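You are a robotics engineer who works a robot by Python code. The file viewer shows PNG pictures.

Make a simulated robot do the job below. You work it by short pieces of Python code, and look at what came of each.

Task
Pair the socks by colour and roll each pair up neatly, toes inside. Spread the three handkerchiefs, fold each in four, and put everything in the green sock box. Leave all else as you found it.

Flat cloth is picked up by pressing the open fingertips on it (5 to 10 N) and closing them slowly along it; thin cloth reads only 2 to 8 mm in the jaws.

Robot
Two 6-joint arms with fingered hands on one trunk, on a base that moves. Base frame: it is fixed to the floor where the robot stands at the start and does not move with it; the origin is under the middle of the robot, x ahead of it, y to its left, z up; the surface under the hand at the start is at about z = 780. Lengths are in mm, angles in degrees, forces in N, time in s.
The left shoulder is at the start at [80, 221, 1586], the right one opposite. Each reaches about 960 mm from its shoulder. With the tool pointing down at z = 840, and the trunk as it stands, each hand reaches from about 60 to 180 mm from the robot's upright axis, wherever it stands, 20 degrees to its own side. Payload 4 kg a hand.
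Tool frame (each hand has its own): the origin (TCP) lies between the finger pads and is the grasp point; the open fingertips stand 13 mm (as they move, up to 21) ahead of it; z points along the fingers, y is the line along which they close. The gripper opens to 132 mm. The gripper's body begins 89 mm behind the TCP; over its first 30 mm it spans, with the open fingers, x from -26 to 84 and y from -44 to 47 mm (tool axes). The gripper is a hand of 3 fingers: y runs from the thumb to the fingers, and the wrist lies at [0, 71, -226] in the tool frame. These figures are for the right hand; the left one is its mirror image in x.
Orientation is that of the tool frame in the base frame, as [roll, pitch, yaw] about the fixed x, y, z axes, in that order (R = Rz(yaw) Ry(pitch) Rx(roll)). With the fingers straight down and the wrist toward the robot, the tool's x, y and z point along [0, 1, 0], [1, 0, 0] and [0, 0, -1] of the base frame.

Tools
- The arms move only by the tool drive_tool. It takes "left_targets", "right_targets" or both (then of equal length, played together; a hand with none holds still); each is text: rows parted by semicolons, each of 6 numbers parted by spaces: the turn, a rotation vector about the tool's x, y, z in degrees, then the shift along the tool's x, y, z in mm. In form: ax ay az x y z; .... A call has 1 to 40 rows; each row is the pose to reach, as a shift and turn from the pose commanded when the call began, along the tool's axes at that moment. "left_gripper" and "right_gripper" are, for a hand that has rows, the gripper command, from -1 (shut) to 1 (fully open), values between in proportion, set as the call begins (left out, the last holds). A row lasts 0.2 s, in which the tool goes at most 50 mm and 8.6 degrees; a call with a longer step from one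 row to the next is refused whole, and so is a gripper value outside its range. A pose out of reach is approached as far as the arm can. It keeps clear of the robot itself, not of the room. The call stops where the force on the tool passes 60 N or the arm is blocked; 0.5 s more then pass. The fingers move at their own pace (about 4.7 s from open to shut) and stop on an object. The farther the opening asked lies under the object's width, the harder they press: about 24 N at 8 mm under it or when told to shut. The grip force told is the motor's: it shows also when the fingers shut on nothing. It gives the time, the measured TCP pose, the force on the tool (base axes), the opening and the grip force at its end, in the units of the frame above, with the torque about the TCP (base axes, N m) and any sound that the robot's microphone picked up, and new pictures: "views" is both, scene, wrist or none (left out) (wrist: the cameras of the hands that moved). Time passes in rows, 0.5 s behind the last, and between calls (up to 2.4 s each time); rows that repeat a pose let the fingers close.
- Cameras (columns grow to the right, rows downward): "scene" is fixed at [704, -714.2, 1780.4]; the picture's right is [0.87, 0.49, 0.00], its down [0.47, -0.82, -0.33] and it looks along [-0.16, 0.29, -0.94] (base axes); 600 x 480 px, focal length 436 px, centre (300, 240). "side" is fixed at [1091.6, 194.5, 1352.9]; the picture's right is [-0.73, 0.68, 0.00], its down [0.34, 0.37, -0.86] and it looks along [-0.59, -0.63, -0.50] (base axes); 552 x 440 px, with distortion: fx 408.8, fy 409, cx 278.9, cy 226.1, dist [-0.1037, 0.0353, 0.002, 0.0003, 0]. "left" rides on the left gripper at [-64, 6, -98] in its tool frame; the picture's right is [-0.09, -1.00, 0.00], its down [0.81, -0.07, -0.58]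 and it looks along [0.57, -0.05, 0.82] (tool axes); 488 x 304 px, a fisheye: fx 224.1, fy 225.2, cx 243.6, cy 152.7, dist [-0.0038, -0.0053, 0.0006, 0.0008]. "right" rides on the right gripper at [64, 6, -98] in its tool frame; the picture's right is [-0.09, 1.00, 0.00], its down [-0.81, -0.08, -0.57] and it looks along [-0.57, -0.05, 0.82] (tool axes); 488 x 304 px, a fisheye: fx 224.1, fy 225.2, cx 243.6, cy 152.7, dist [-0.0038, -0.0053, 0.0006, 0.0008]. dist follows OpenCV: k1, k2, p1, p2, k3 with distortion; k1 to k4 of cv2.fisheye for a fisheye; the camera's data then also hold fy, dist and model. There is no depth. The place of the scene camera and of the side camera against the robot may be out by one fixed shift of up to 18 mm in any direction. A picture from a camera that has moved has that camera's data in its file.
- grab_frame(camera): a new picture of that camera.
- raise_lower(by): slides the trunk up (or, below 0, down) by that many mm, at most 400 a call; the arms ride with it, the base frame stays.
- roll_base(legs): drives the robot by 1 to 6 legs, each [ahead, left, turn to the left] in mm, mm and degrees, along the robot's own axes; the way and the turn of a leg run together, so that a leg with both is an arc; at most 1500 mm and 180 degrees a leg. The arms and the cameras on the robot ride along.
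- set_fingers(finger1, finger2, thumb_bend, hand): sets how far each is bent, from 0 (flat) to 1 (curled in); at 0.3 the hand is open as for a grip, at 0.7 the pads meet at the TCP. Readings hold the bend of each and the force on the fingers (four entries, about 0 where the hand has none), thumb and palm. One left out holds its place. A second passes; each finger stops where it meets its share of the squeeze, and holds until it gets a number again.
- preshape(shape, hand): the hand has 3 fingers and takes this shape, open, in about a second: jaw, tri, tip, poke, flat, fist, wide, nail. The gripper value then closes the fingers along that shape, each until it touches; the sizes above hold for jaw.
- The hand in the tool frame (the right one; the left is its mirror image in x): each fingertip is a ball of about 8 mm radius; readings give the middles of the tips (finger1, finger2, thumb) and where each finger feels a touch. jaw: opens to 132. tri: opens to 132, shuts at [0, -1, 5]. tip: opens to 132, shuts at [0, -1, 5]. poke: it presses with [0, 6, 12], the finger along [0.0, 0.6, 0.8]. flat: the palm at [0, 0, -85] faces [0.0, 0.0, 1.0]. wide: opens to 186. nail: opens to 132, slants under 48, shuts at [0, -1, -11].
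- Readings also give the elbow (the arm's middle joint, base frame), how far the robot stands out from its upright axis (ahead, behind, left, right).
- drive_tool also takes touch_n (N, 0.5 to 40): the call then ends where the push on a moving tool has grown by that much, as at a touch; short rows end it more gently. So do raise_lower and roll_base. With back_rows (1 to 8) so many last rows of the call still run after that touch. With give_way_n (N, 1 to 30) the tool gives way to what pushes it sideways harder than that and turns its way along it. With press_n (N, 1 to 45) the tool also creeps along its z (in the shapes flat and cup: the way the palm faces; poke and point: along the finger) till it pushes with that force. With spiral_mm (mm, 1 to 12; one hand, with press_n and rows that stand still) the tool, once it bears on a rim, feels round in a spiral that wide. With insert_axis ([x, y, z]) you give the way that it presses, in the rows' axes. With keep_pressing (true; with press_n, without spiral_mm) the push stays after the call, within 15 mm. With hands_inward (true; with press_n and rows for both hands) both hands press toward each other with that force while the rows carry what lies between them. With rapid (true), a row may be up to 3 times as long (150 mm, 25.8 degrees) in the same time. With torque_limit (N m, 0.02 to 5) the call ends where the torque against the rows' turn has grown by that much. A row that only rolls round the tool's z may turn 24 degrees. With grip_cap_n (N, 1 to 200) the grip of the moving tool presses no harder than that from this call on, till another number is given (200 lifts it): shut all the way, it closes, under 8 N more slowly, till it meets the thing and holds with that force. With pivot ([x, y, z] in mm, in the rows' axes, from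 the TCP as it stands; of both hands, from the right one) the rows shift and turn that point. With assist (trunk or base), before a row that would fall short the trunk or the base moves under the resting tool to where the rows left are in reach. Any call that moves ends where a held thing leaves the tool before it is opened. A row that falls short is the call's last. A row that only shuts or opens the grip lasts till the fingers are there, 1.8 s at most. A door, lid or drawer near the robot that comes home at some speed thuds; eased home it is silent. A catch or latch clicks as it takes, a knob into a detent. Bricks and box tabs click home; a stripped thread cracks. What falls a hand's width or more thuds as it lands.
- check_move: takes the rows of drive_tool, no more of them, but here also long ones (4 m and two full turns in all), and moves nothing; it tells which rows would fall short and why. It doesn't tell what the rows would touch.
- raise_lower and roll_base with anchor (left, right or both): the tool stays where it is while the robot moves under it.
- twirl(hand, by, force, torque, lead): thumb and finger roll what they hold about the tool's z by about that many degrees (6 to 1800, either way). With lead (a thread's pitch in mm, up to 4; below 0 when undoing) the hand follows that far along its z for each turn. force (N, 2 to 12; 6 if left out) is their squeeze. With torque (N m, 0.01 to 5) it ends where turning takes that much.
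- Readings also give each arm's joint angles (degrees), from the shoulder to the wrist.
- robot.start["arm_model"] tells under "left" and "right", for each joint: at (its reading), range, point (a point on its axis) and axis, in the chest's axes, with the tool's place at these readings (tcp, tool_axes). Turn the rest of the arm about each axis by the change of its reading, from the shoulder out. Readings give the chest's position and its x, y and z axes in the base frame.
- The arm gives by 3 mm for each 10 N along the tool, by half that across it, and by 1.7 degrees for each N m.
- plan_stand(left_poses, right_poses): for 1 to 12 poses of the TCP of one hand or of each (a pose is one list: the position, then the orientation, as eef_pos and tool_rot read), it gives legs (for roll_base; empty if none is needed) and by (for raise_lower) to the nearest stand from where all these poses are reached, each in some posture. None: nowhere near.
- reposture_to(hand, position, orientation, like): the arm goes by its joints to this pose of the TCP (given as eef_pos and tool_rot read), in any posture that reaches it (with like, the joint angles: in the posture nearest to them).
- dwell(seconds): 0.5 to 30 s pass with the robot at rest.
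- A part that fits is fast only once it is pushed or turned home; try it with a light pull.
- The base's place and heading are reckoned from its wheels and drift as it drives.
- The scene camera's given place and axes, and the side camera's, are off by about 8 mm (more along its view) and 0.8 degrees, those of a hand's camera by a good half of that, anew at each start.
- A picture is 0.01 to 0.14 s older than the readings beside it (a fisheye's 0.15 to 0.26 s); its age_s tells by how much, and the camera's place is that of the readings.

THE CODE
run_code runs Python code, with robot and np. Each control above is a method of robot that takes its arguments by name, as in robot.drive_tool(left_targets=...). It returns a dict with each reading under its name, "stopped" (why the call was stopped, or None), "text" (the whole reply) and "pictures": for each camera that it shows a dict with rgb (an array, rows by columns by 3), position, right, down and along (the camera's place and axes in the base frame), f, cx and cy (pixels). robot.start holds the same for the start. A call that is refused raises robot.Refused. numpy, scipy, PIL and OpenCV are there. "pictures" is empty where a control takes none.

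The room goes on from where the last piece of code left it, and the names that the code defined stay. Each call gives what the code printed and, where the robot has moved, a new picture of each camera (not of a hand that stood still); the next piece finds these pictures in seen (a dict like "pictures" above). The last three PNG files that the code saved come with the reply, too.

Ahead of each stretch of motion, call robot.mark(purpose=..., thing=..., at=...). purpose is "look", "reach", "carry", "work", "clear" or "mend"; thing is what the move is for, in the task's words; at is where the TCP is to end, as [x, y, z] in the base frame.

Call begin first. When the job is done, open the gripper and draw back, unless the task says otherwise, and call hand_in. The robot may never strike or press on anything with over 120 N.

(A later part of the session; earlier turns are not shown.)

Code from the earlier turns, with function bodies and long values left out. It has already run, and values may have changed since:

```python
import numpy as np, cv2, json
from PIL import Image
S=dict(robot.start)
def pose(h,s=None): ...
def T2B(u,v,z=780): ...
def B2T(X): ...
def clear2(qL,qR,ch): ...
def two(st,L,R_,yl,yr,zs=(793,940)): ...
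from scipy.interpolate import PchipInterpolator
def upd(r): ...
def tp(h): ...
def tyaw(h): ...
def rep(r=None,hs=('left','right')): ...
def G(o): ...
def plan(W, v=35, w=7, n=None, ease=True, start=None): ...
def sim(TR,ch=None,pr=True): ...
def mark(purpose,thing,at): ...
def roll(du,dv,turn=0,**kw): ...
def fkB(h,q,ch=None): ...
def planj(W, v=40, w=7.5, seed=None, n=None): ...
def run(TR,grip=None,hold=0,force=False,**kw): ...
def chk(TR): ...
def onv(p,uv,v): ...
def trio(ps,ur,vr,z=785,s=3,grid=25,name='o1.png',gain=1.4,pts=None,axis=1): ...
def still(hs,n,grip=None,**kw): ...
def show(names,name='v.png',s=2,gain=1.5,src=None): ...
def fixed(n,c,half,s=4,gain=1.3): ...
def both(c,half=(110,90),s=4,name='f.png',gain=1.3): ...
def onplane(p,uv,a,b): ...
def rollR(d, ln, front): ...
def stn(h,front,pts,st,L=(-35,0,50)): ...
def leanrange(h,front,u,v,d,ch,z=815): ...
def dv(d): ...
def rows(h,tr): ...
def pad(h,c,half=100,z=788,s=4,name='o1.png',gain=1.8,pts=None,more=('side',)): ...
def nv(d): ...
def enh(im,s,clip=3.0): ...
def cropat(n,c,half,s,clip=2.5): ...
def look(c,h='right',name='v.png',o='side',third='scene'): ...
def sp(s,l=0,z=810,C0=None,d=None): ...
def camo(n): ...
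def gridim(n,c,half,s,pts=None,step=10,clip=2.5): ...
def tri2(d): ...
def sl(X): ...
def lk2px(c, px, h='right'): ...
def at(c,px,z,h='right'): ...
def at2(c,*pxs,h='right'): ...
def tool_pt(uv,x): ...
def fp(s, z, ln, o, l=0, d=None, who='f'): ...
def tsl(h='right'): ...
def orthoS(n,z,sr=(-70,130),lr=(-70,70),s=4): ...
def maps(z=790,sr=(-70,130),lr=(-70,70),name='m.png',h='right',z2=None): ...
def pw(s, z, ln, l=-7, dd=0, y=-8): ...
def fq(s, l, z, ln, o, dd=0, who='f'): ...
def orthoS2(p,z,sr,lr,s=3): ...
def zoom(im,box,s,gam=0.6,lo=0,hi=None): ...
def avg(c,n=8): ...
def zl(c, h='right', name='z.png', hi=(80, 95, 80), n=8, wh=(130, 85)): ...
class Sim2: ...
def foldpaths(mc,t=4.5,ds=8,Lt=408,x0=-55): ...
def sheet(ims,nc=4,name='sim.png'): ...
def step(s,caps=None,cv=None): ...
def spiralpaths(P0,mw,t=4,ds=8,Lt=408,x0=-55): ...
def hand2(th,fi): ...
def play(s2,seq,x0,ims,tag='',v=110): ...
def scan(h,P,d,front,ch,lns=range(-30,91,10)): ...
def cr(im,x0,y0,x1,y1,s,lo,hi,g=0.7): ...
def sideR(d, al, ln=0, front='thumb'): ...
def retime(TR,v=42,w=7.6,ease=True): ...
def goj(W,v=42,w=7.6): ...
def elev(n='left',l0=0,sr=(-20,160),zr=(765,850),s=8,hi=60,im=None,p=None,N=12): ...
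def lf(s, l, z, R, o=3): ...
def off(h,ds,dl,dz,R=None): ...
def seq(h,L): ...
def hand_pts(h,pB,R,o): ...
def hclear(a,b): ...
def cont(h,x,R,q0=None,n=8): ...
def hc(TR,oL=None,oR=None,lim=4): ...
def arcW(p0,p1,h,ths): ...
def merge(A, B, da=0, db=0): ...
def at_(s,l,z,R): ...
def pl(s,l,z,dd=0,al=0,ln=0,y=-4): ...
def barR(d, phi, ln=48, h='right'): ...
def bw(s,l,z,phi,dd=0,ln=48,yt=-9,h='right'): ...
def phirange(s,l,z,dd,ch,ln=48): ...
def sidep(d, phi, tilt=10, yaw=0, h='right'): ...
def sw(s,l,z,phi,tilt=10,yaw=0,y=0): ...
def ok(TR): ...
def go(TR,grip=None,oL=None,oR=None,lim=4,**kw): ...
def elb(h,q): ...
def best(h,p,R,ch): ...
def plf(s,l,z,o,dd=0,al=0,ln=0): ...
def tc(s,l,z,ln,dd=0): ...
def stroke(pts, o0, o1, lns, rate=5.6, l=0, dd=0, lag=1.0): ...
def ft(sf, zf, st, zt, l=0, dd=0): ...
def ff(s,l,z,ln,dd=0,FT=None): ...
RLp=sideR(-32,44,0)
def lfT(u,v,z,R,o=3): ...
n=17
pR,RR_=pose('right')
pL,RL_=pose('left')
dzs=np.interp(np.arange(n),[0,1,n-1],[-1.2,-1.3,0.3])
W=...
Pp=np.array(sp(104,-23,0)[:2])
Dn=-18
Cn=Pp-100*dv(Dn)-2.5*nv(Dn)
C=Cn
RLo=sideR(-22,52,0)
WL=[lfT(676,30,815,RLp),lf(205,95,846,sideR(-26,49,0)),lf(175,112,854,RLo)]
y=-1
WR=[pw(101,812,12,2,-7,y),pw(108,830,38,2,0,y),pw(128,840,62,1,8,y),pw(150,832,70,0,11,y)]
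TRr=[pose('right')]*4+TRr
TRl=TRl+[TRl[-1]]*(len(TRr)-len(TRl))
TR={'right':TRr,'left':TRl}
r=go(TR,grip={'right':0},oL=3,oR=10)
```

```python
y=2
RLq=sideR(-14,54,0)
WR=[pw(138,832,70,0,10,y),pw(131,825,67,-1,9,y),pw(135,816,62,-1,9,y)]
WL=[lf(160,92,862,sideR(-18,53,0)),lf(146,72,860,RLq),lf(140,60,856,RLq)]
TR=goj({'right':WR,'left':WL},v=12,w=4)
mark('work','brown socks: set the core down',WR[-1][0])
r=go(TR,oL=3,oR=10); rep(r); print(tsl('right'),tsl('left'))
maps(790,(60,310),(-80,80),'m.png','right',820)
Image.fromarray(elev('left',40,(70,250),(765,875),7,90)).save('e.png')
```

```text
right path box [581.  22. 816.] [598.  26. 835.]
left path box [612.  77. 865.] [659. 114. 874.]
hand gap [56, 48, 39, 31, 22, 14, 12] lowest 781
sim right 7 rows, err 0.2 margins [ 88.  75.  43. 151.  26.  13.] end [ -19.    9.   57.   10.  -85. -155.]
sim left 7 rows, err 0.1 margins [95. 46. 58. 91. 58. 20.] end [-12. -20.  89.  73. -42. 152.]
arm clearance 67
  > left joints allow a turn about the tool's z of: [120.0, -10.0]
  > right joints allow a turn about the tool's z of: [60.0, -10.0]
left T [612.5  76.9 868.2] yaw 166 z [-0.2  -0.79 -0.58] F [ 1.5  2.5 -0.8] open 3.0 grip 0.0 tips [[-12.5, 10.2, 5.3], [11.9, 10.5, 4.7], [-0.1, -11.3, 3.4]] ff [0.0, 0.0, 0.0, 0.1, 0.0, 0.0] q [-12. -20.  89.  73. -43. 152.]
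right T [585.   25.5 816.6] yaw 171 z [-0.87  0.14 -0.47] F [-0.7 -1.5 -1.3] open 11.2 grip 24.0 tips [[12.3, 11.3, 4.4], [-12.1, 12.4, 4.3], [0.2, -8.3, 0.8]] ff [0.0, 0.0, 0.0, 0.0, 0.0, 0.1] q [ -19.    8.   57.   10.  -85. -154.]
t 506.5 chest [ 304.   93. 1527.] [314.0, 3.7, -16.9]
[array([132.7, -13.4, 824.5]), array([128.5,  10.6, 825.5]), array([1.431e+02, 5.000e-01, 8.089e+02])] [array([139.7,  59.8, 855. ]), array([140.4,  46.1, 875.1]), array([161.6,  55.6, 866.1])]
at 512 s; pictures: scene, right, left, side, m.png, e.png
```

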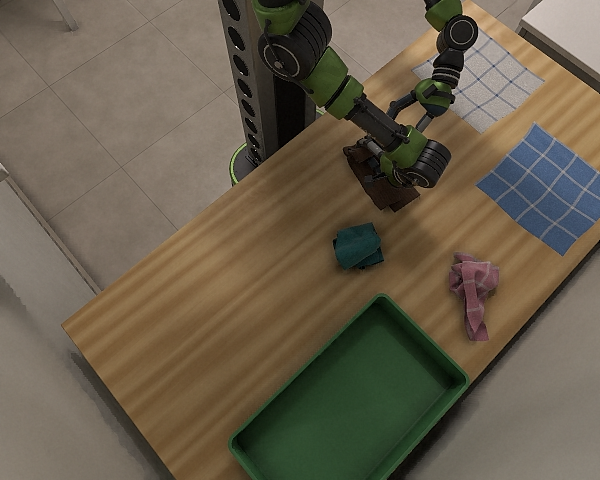

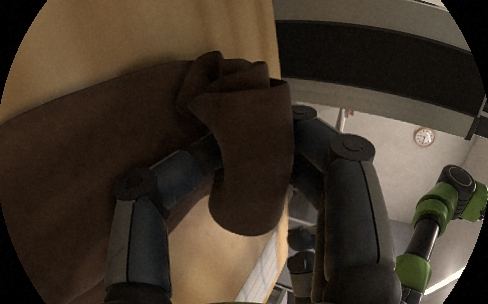

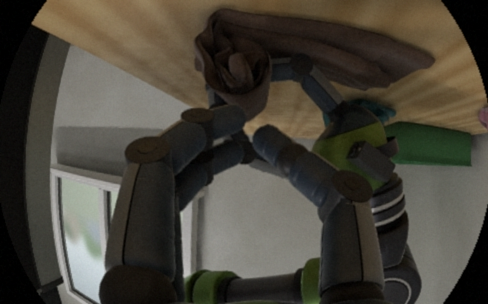

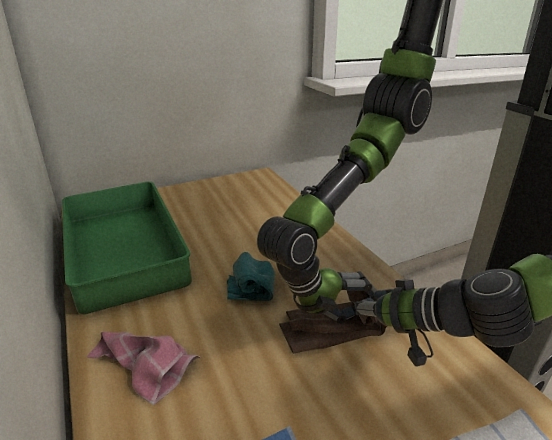

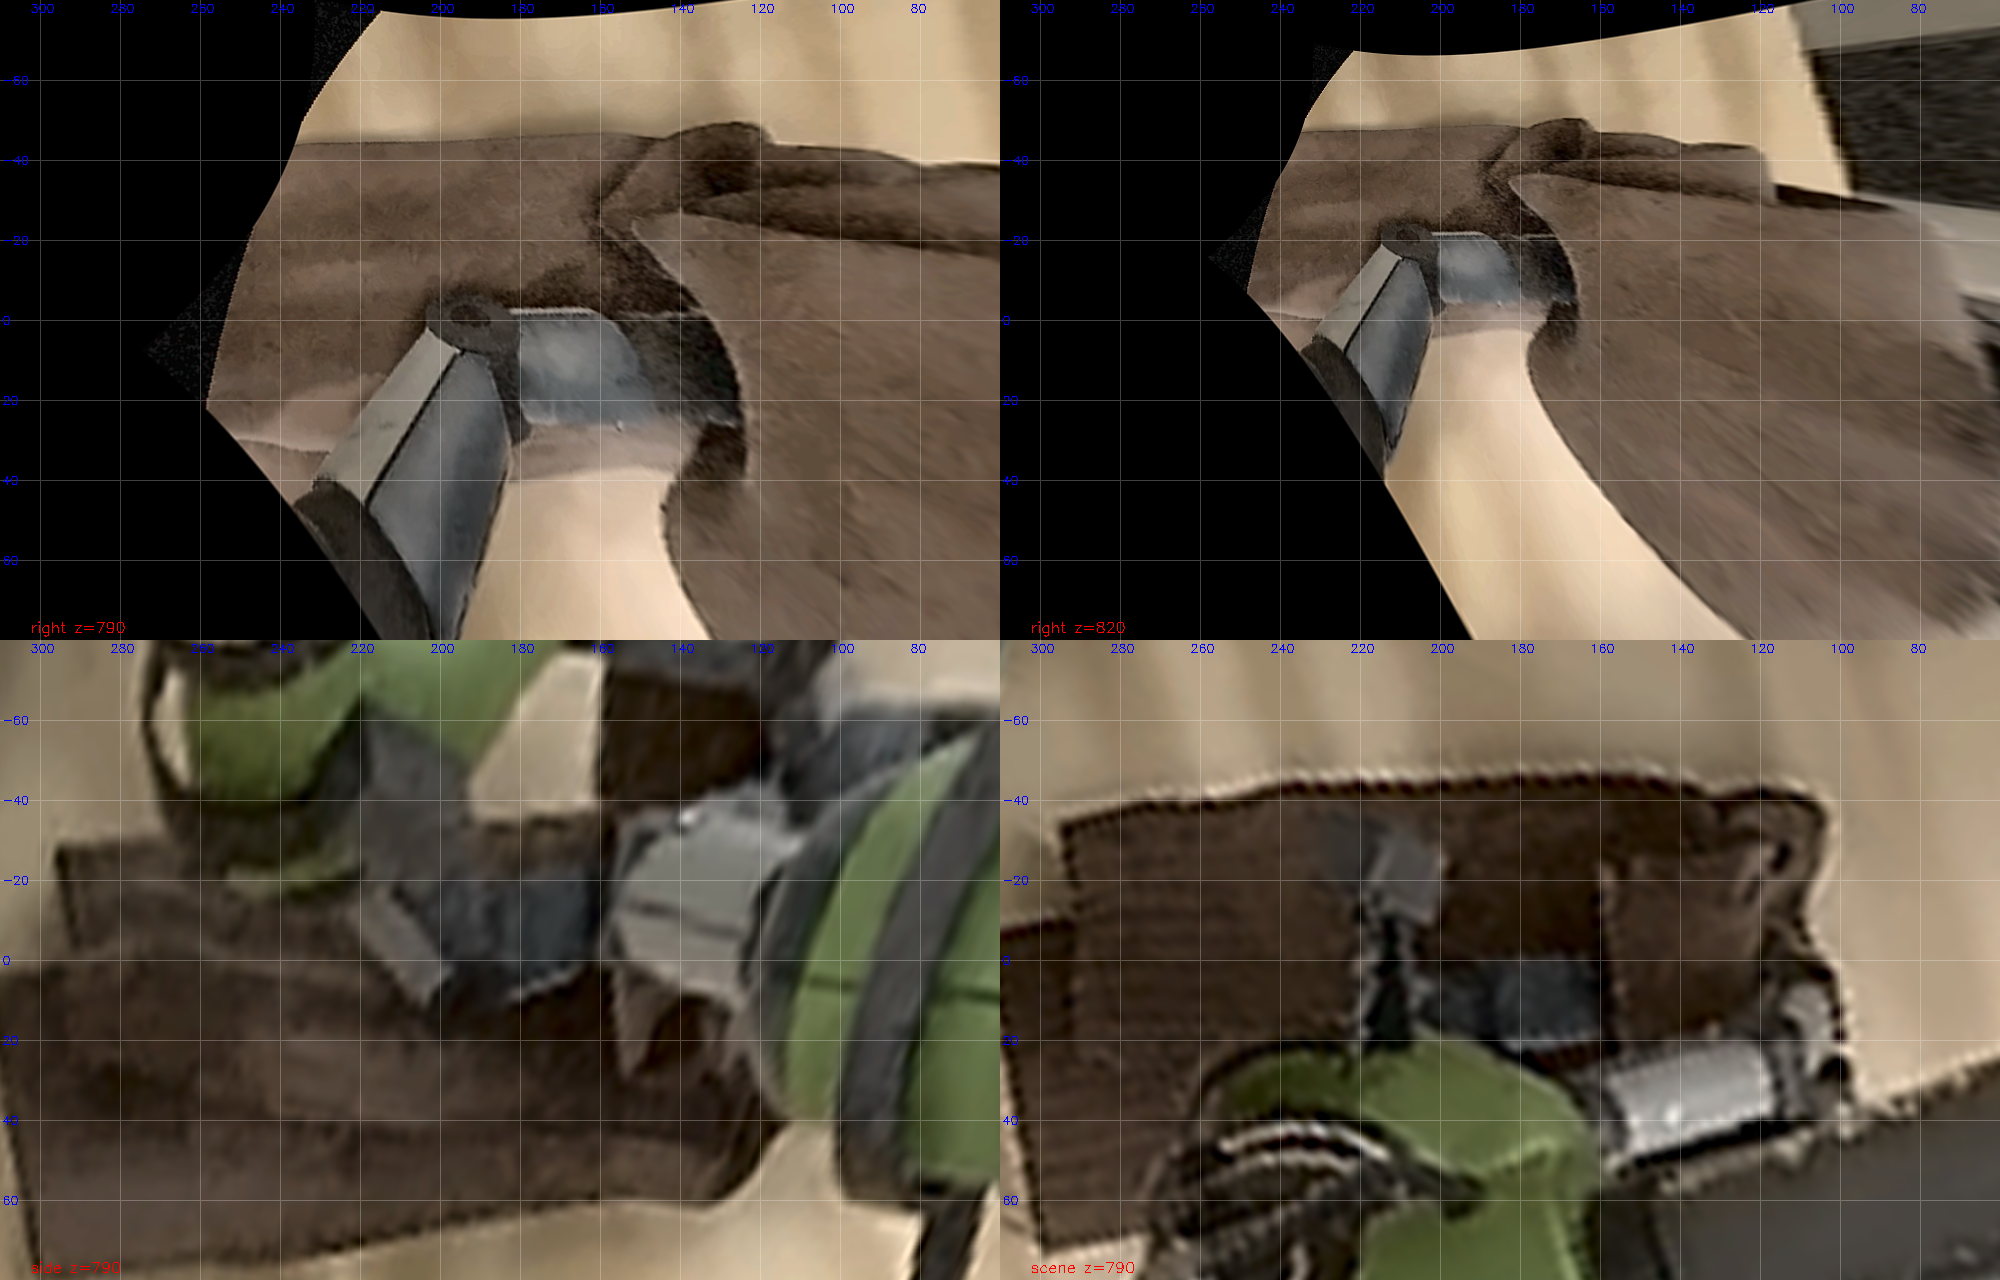

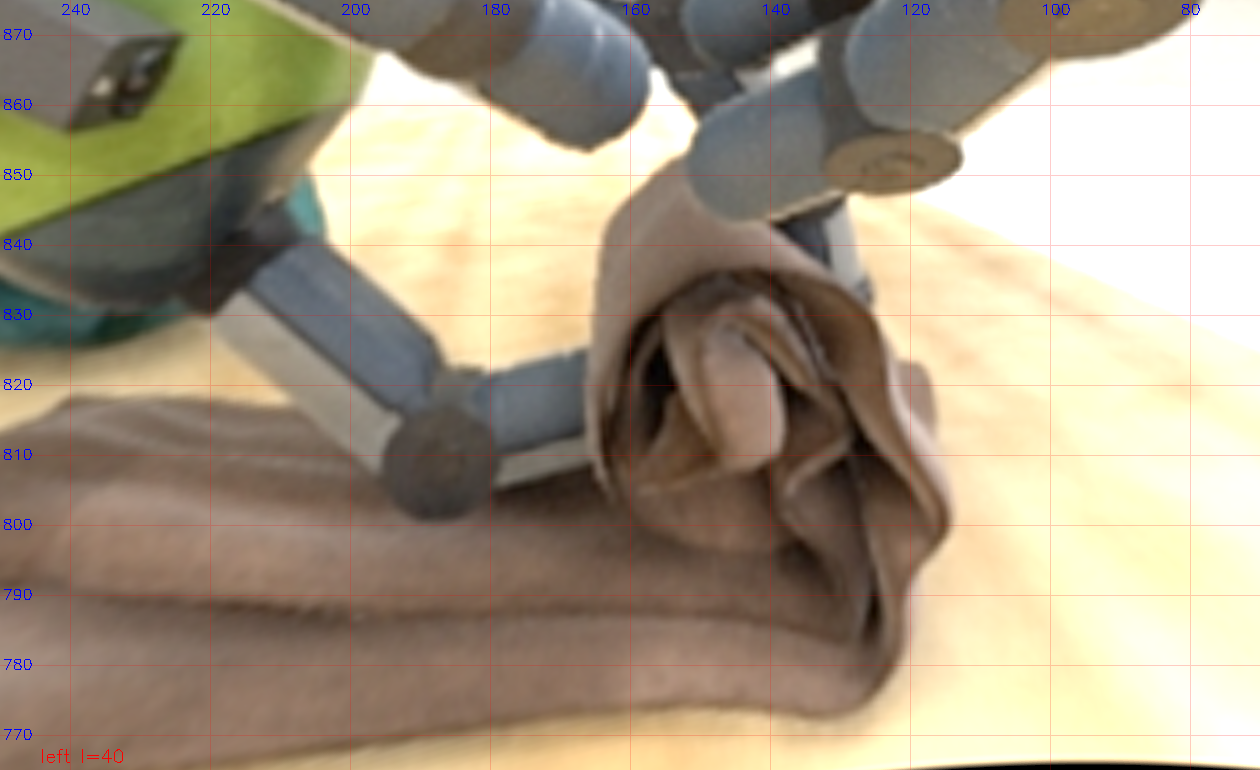

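```python
def tstroke(pts,o0,o1,lns,rate=5.6,dd=0):
    out=[]
    for i,((s,l,z),ln) in enumerate(zip(pts,lns)):
        o=o0+np.sign(o1-o0)*min(abs(o1-o0),(i+1)*rate)
        P,R=fq(s,l,z,ln,o,dd,'t'); out.append((T2B(*P),R))
    return out
t=np.arange(1,16)
key=np.array([[0,143,0.5,808.5],[4,143,0,807],[8,144,0,805],[9,146,0,805],[12,166,2,805],[15,192,6,812]])
pts=PchipInterpolator(key[:,0],key[:,1:])(t); lns=np.interp(t,[0,7,11,15],[62,71,70,62])
TRr=tstroke(pts,8,80,lns,dd=9)
keyL=np.array([[0,140,60,855],[2,141,57,853],[5,143,42,843],[8,144,34,826],[15,144,34,826]])
pl_=PchipInterpolator(keyL[:,0],keyL[:,1:])(t)
TRl=[(T2B(*lf(*p,RLq)[0]),RLq) for p in pl_]
for i in range(15):
    o=min(80,8+5.6*(i+0.5)); a=hand_pts('left',*TRl[i],3); b=hand_pts('right',*TRr[i],o); print(round(hclear(a,b)),end=' ')
TR={'right':TRr,'left':TRl}; print(sim(TR),ok(TR))
```

```text
13 11 7 3 2 3 6 10 13 15 18 20 20 21 23 sim right 15 rows, err 0.3 margins [ 88.  75.  46. 151.  22.  15.] end [ -17.   10.   62.    9.  -92. -156.]
sim left 15 rows, err 0.2 margins [88. 46. 59. 84. 73. 20.] end [-19. -17.  81.  80. -35. 147.]
arm clearance 30
True True
at 514 s; pictures: scene, side
```

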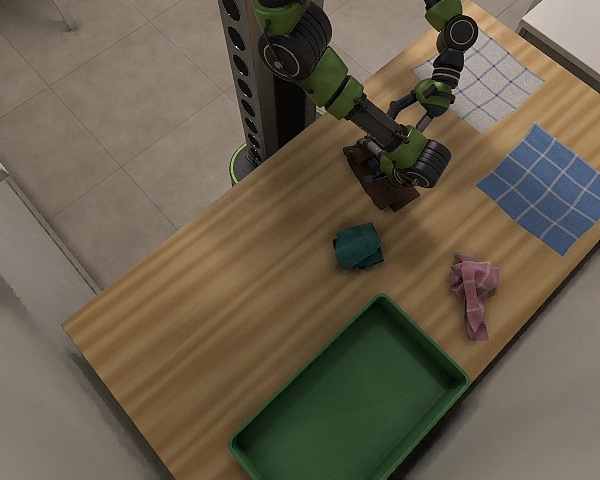

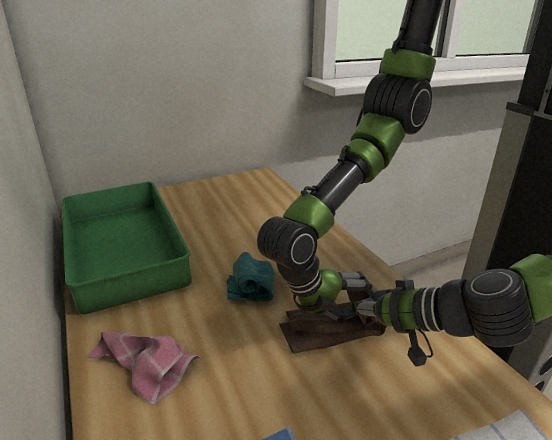

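```python
t=np.arange(1,19)
key=np.array([[0,143,0.5,808.5],[4,143,0,807],[8,144,0,806],[12,145,0,805],[15,166,2,805],[18,192,6,812]])
pts=PchipInterpolator(key[:,0],key[:,1:])(t); lns=np.interp(t,[0,7,14,18],[62,72,72,62])
TRr=tstroke(pts,8,80,lns,dd=9)
keyL=np.array([[0,140,60,855],[5,141,60,851],[8,143,48,843],[11,144,34,826],[18,144,34,826]])
pl_=PchipInterpolator(keyL[:,0],keyL[:,1:])(t)
TRl=[(T2B(*lf(*p,RLq)[0]),RLq) for p in pl_]
g=[]
for i in range(18):
    o=min(80,8+5.6*(i-0.5)); a=hand_pts('left',*TRl[i],3); b=hand_pts('right',*TRr[i],max(o,5)); g.append(round(hclear(a,b)))
print(g); TR={'right':TRr,'left':TRl}
assert min(g)>=7 and ok(TR)
mark('clear','brown socks',B2T(TRr[-1][0]))
r=run(TR,grip={'right':80}); rep(r); print(tsl('right'),tsl('left'))
maps(790,(60,310),(-80,80),'m.png','right',820)
Image.fromarray(elev('left',42,(70,250),(765,875),7,90)).save('e.png')
```

```text
[13, 14, 14, 14, 15, 14, 11, 11, 13, 15, 18, 18, 18, 20, 21, 20, 21, 23]
sim right 18 rows, err 0.3 margins [ 88.  75.  45. 150.  21.  15.] end [ -17.   10.   62.    9.  -92. -156.]
sim left 18 rows, err 0.2 margins [88. 46. 59. 84. 73. 20.] end [-19. -17.  81.  80. -35. 147.]
arm clearance 33
  > left joints allow a turn about the tool's z of: [340.0, -10.0]
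  > right joints allow a turn about the tool's z of: [70.0, -10.0]
left T [607.5  50.6 838.2] yaw 166 z [-0.2  -0.78 -0.59] F [ 1.7  2.4 -0.5] open 3.0 grip 0.0 tips [[-12.5, 10.2, 5.3], [11.9, 10.5, 4.7], [-0.1, -11.3, 3.4]] ff [0.1, 0.0, 0.0, 0.0, 0.0, 0.0] q [-19. -18.  81.  80. -35. 146.]
right T [617.6  17.7 855.7] yaw 171 z [-0.87  0.14 -0.46] F [-0.6 -1.6 -0.7] open 79.9 grip 0.1 tips [[12.2, 48.1, 4.9], [-12.5, 48.4, 5.7], [0.5, -49.2, 3.8]] ff [0.1, 0.1, 0.0, 0.1, 0.0, 0.0] q [ -17.   10.   62.   10.  -92. -156.]
t 517.7 chest [ 304.   93. 1527.] [313.9, 3.7, -16.9]
[array([148.7, -13.4, 896. ]), array([144. ,  10.9, 895.9]), array([192.5,   5.4, 810.4])] [array([143.1,  33.4, 825. ]), array([143.7,  19.5, 845. ]), array([164.9,  29.1, 836.1])]
at 519 s; pictures: scene, right, left, side, m.png, e.png
```

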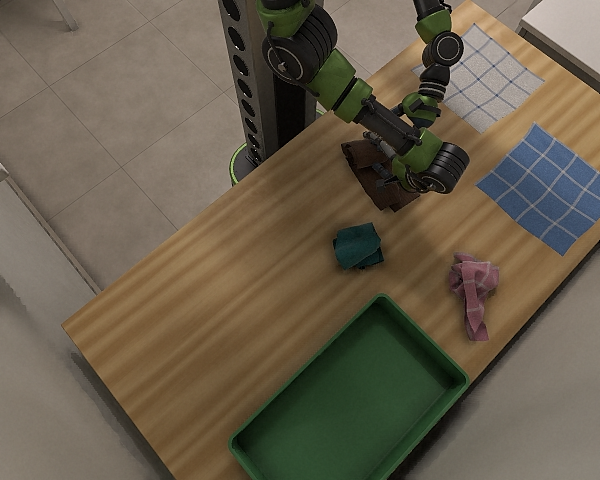

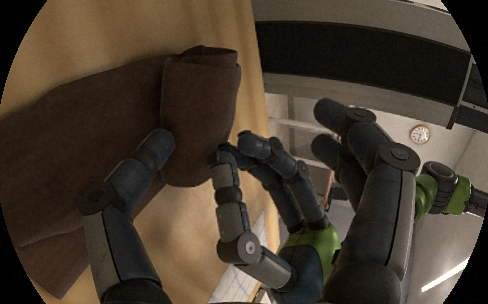

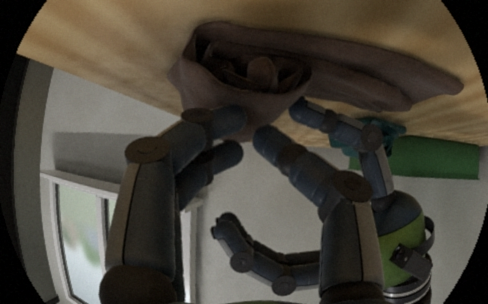

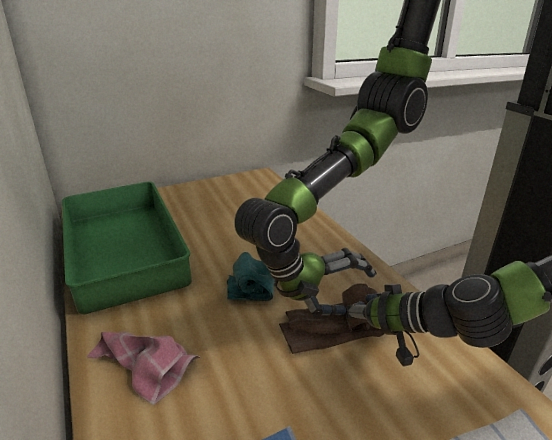

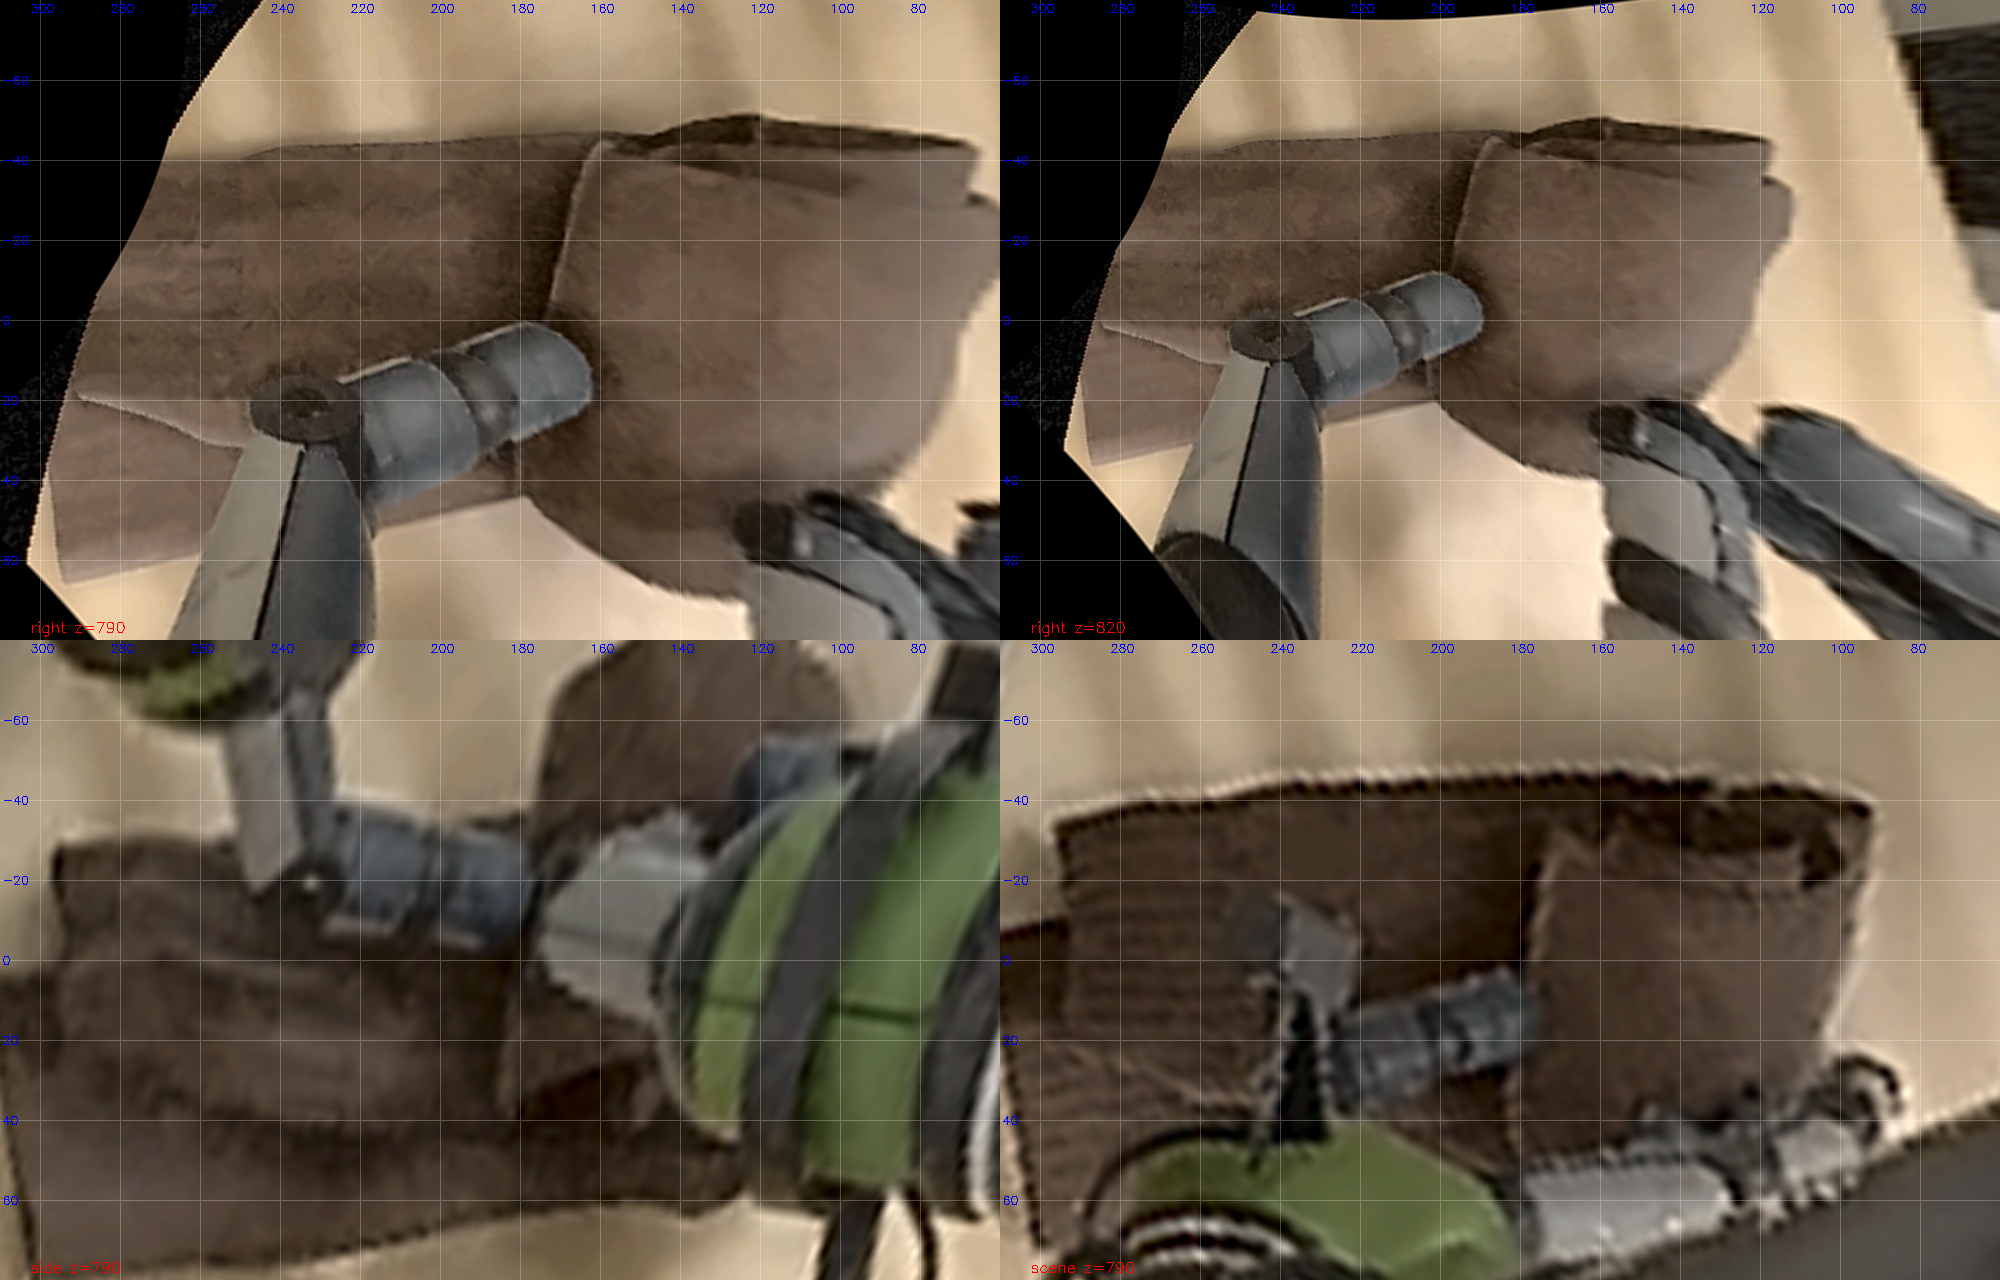

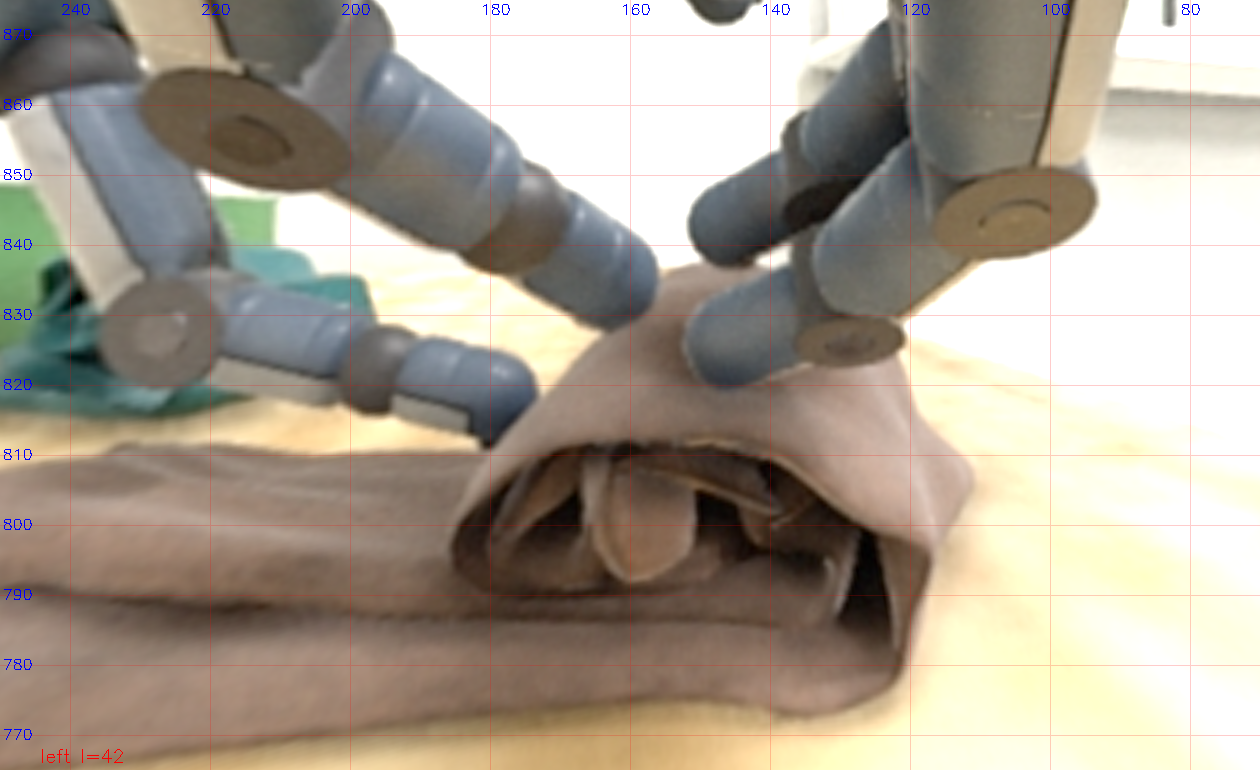

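```python
RL2=sideR(-28,45,0)
WL=[lf(152,58,842,RLq),lf(200,90,846,sideR(-20,50,0)),lf(245,62,826,RL2),lf(250,30,808,RL2),lf(250,26,790.5,RL2)]
WR=[tc(176,4,858,52,8),tc(162,2,860,32,5),tc(149,0,850,10,0),tc(145,-1,828,-3,-3),fq(92,1,791.5,-6,90,-4)]
TR=goj({'right':WR,'left':WL},v=22,w=6.5)
mark('reach','brown socks: astride the core',WR[-1][0])
r=go(TR,grip={'right':90},oL=3,oR=90); rep(r); print(tsl('right'),tsl('left'))
maps(790,(60,310),(-80,80),'m.png','right',820)
Image.fromarray(elev('left',42,(70,250),(765,875),7,90)).save('e.png')
```

```text
right path box [588.  18. 802.] [621.  23. 861.]
left path box [609.   7. 802.] [711.  85. 858.]
hand gap [28, 27, 33, 43, 50, 54, 53, 47, 40, 35, 29, 25, 25, 25] lowest 781
sim right 14 rows, err 0.2 margins [ 50.  45.  44. 115.  23.  17.] end [-57. -20.  92. -49. -69. -84.]
sim left 14 rows, err 0.3 margins [85. 49. 54. 85. 65. 21.] end [-22.   6.  56.  72. -40. 141.]
arm clearance 40
  > left joints allow a turn about the tool's z of: [50.0, -10.0]
  > right joints allow a turn about the tool's z of: [280.0, -50.0]
left T [703.5   6.8 803.2] yaw 152 z [-0.33 -0.62 -0.71] F [2.1 2.3 1.8] open 3.3 grip 0.1 tips [[-12.5, 10.2, 5.3], [11.9, 10.5, 4.7], [-0.1, -11.3, 3.4]] ff [0.0, 0.0, 0.0, 0.0, 0.0, 0.0] q [-22.   6.  56.  71. -40. 142.]
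right T [588.5  21.2 802.5] yaw 158 z [ 0.1  -0.04 -0.99] F [ 0.2  0.6 -0.3] open 89.1 grip 0.1 tips [[11.6, 52.3, 5.2], [-12.0, 52.7, 5.1], [-0.5, -53.9, 4.9]] ff [0.1, 0.0, 0.0, 0.1, 0.1, 0.0] q [-58. -20.  92. -49. -70. -84.]
t 521.9 chest [ 303.   93. 1527.] [314.0, 3.7, -16.9]
[array([ 92.5, -11.2, 791.6]), array([ 93.5,  12.4, 791.7]), array([198.5,  -5.6, 803.5])] [array([249.1,  25.8, 790.6]), array([245.9,   9.3, 808.3]), array([269. ,  14.8, 800.7])]
at 522 s; pictures: scene, right, left, side, m.png, e.png
```

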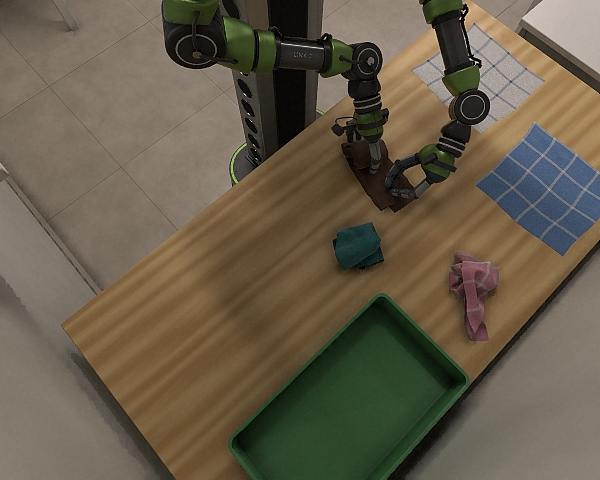

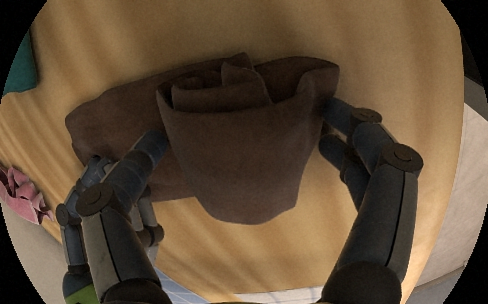

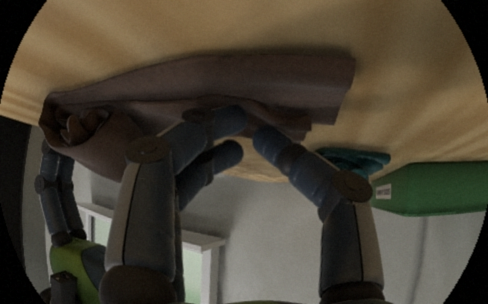

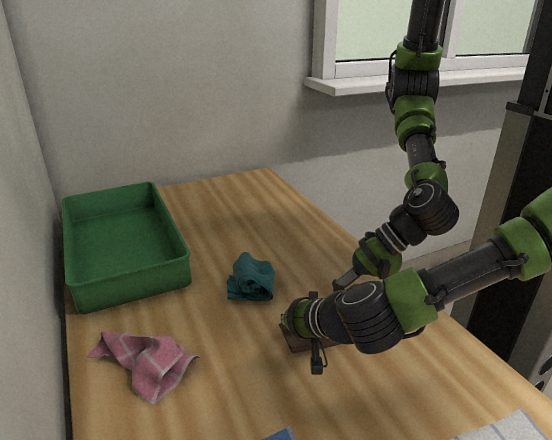

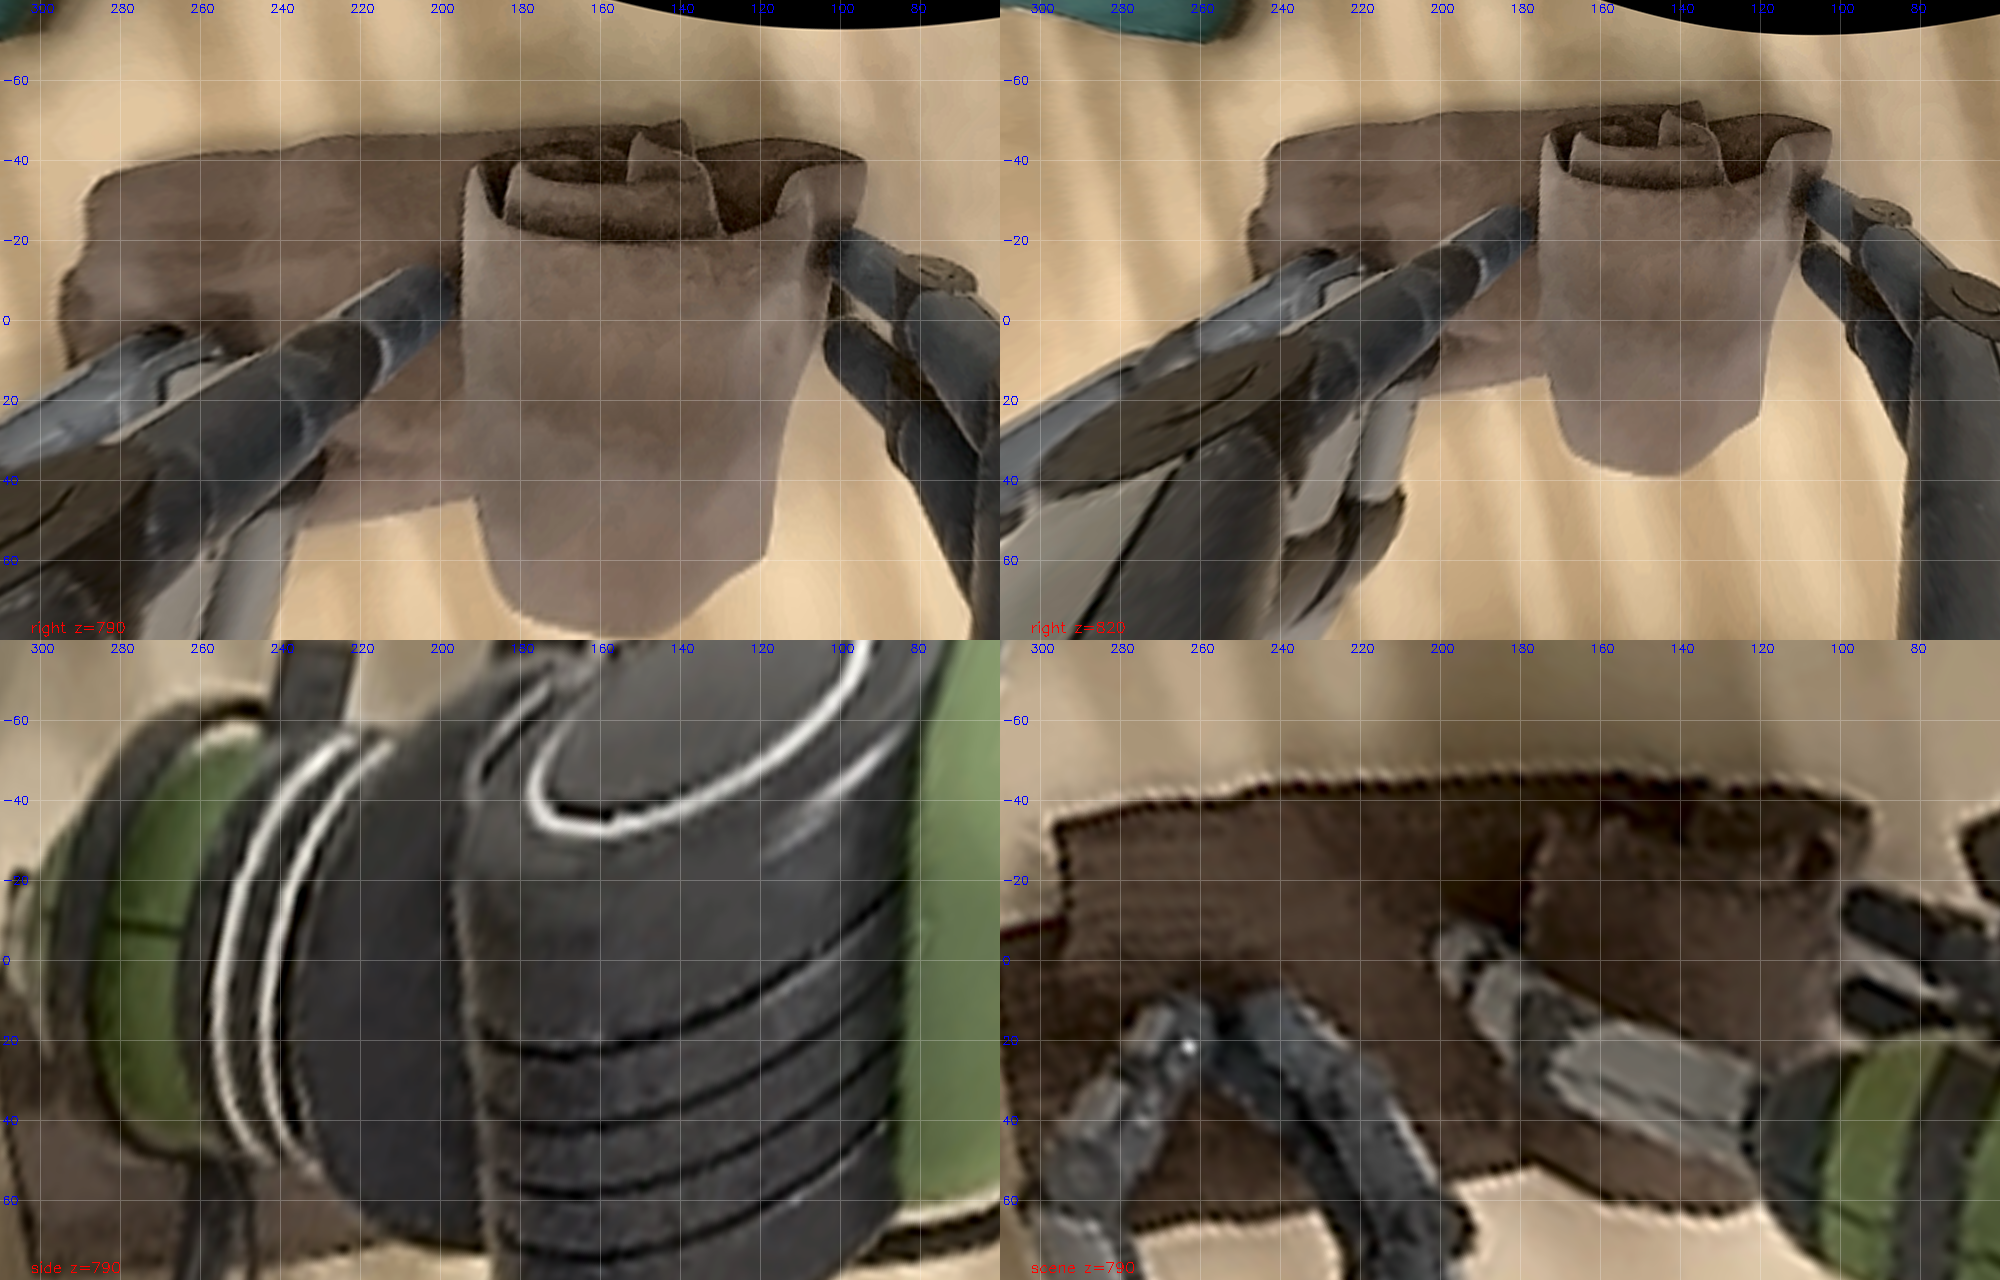

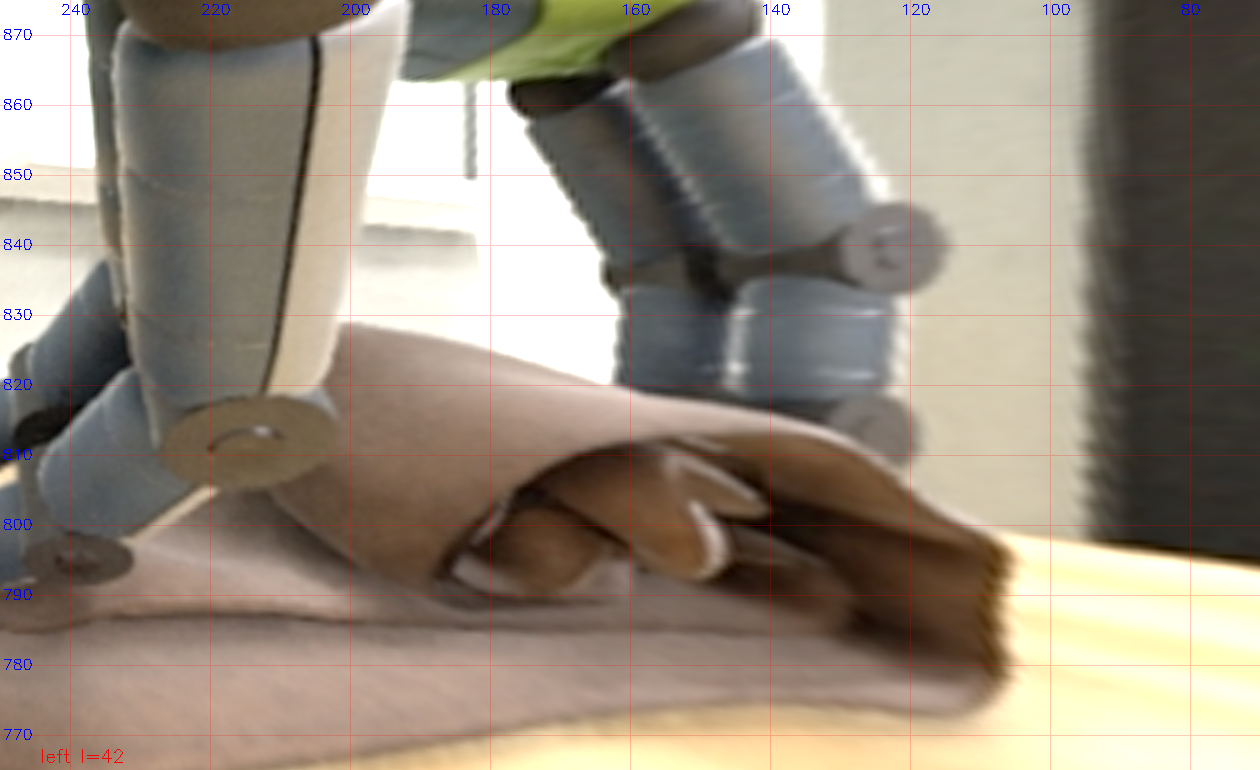

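```python
n=14
W={'right':[off('right',-20,3,-2.5)],'left':[off('left',0,0,-0.7)]}
mark('work','brown socks: snug the roll',W['right'][-1][0])
TR=plan(W,n=n,ease=False); TR['left']=[TR['left'][-1]]*n
r=go(TR,grip={'right':16},oL=3,oR=60); rep(r); print(tsl('right'),tsl('left'))
maps(790,(60,310),(-80,80),'m.png','right',820)
Image.fromarray(elev('left',42,(70,250),(765,875),7,90)).save('e.png')
```

```text
hand gap [31, 31, 32, 32, 33, 33, 34, 35, 35, 35, 36, 36, 37, 38] lowest 781
sim right 14 rows, err 0.0 margins [ 45.  46.  55. 115.  43.  88.] end [-62. -20.  92. -49. -72. -80.]
sim left 14 rows, err 0.0 margins [85. 72. 53. 92. 75. 31.] end [-22.   6.  55.  72. -40. 141.]
arm clearance 117
  > left joints allow a turn about the tool's z of: [50.0, -10.0]
  > right joints allow a turn about the tool's z of: [280.0, -60.0]
left T [704.4   6.8 802.6] yaw 152 z [-0.33 -0.62 -0.71] F [1.9 1.6 3.4] open 4.0 grip 0.0 tips [[-12.5, 10.2, 5.3], [11.9, 10.5, 4.7], [-0.1, -11.3, 3.4]] ff [0.0, 0.1, 0.1, 0.0, 0.0, 0.1] q [-22.   6.  56.  71. -40. 142.]
right T [570.9  30.5 799.6] yaw 158 z [ 0.1  -0.04 -0.99] F [1.  0.2 0.1] open 12.9 grip 0.9 tips [[11.7, 15.6, 5.4], [-12.3, 16.0, 5.5], [0.2, -14.6, 3.8]] ff [0.1, 0.0, 0.1, 0.0, 0.0, 0.0] q [-63. -20.  92. -49. -73. -80.]
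t 525.2 chest [ 303.   93. 1527.] [314.0, 3.7, -16.9]
[array([109.3, -10.1, 792.5]), array([110.3,  13.8, 792.4]), array([ 1.397e+02, -5.000e-01,  7.974e+02])] [array([249.9,  26.1, 790.1]), array([246.8,   9.5, 807.7]), array([269.8,  15. , 800.1])]
at 531 s; pictures: scene, right, side, m.png, e.png
```

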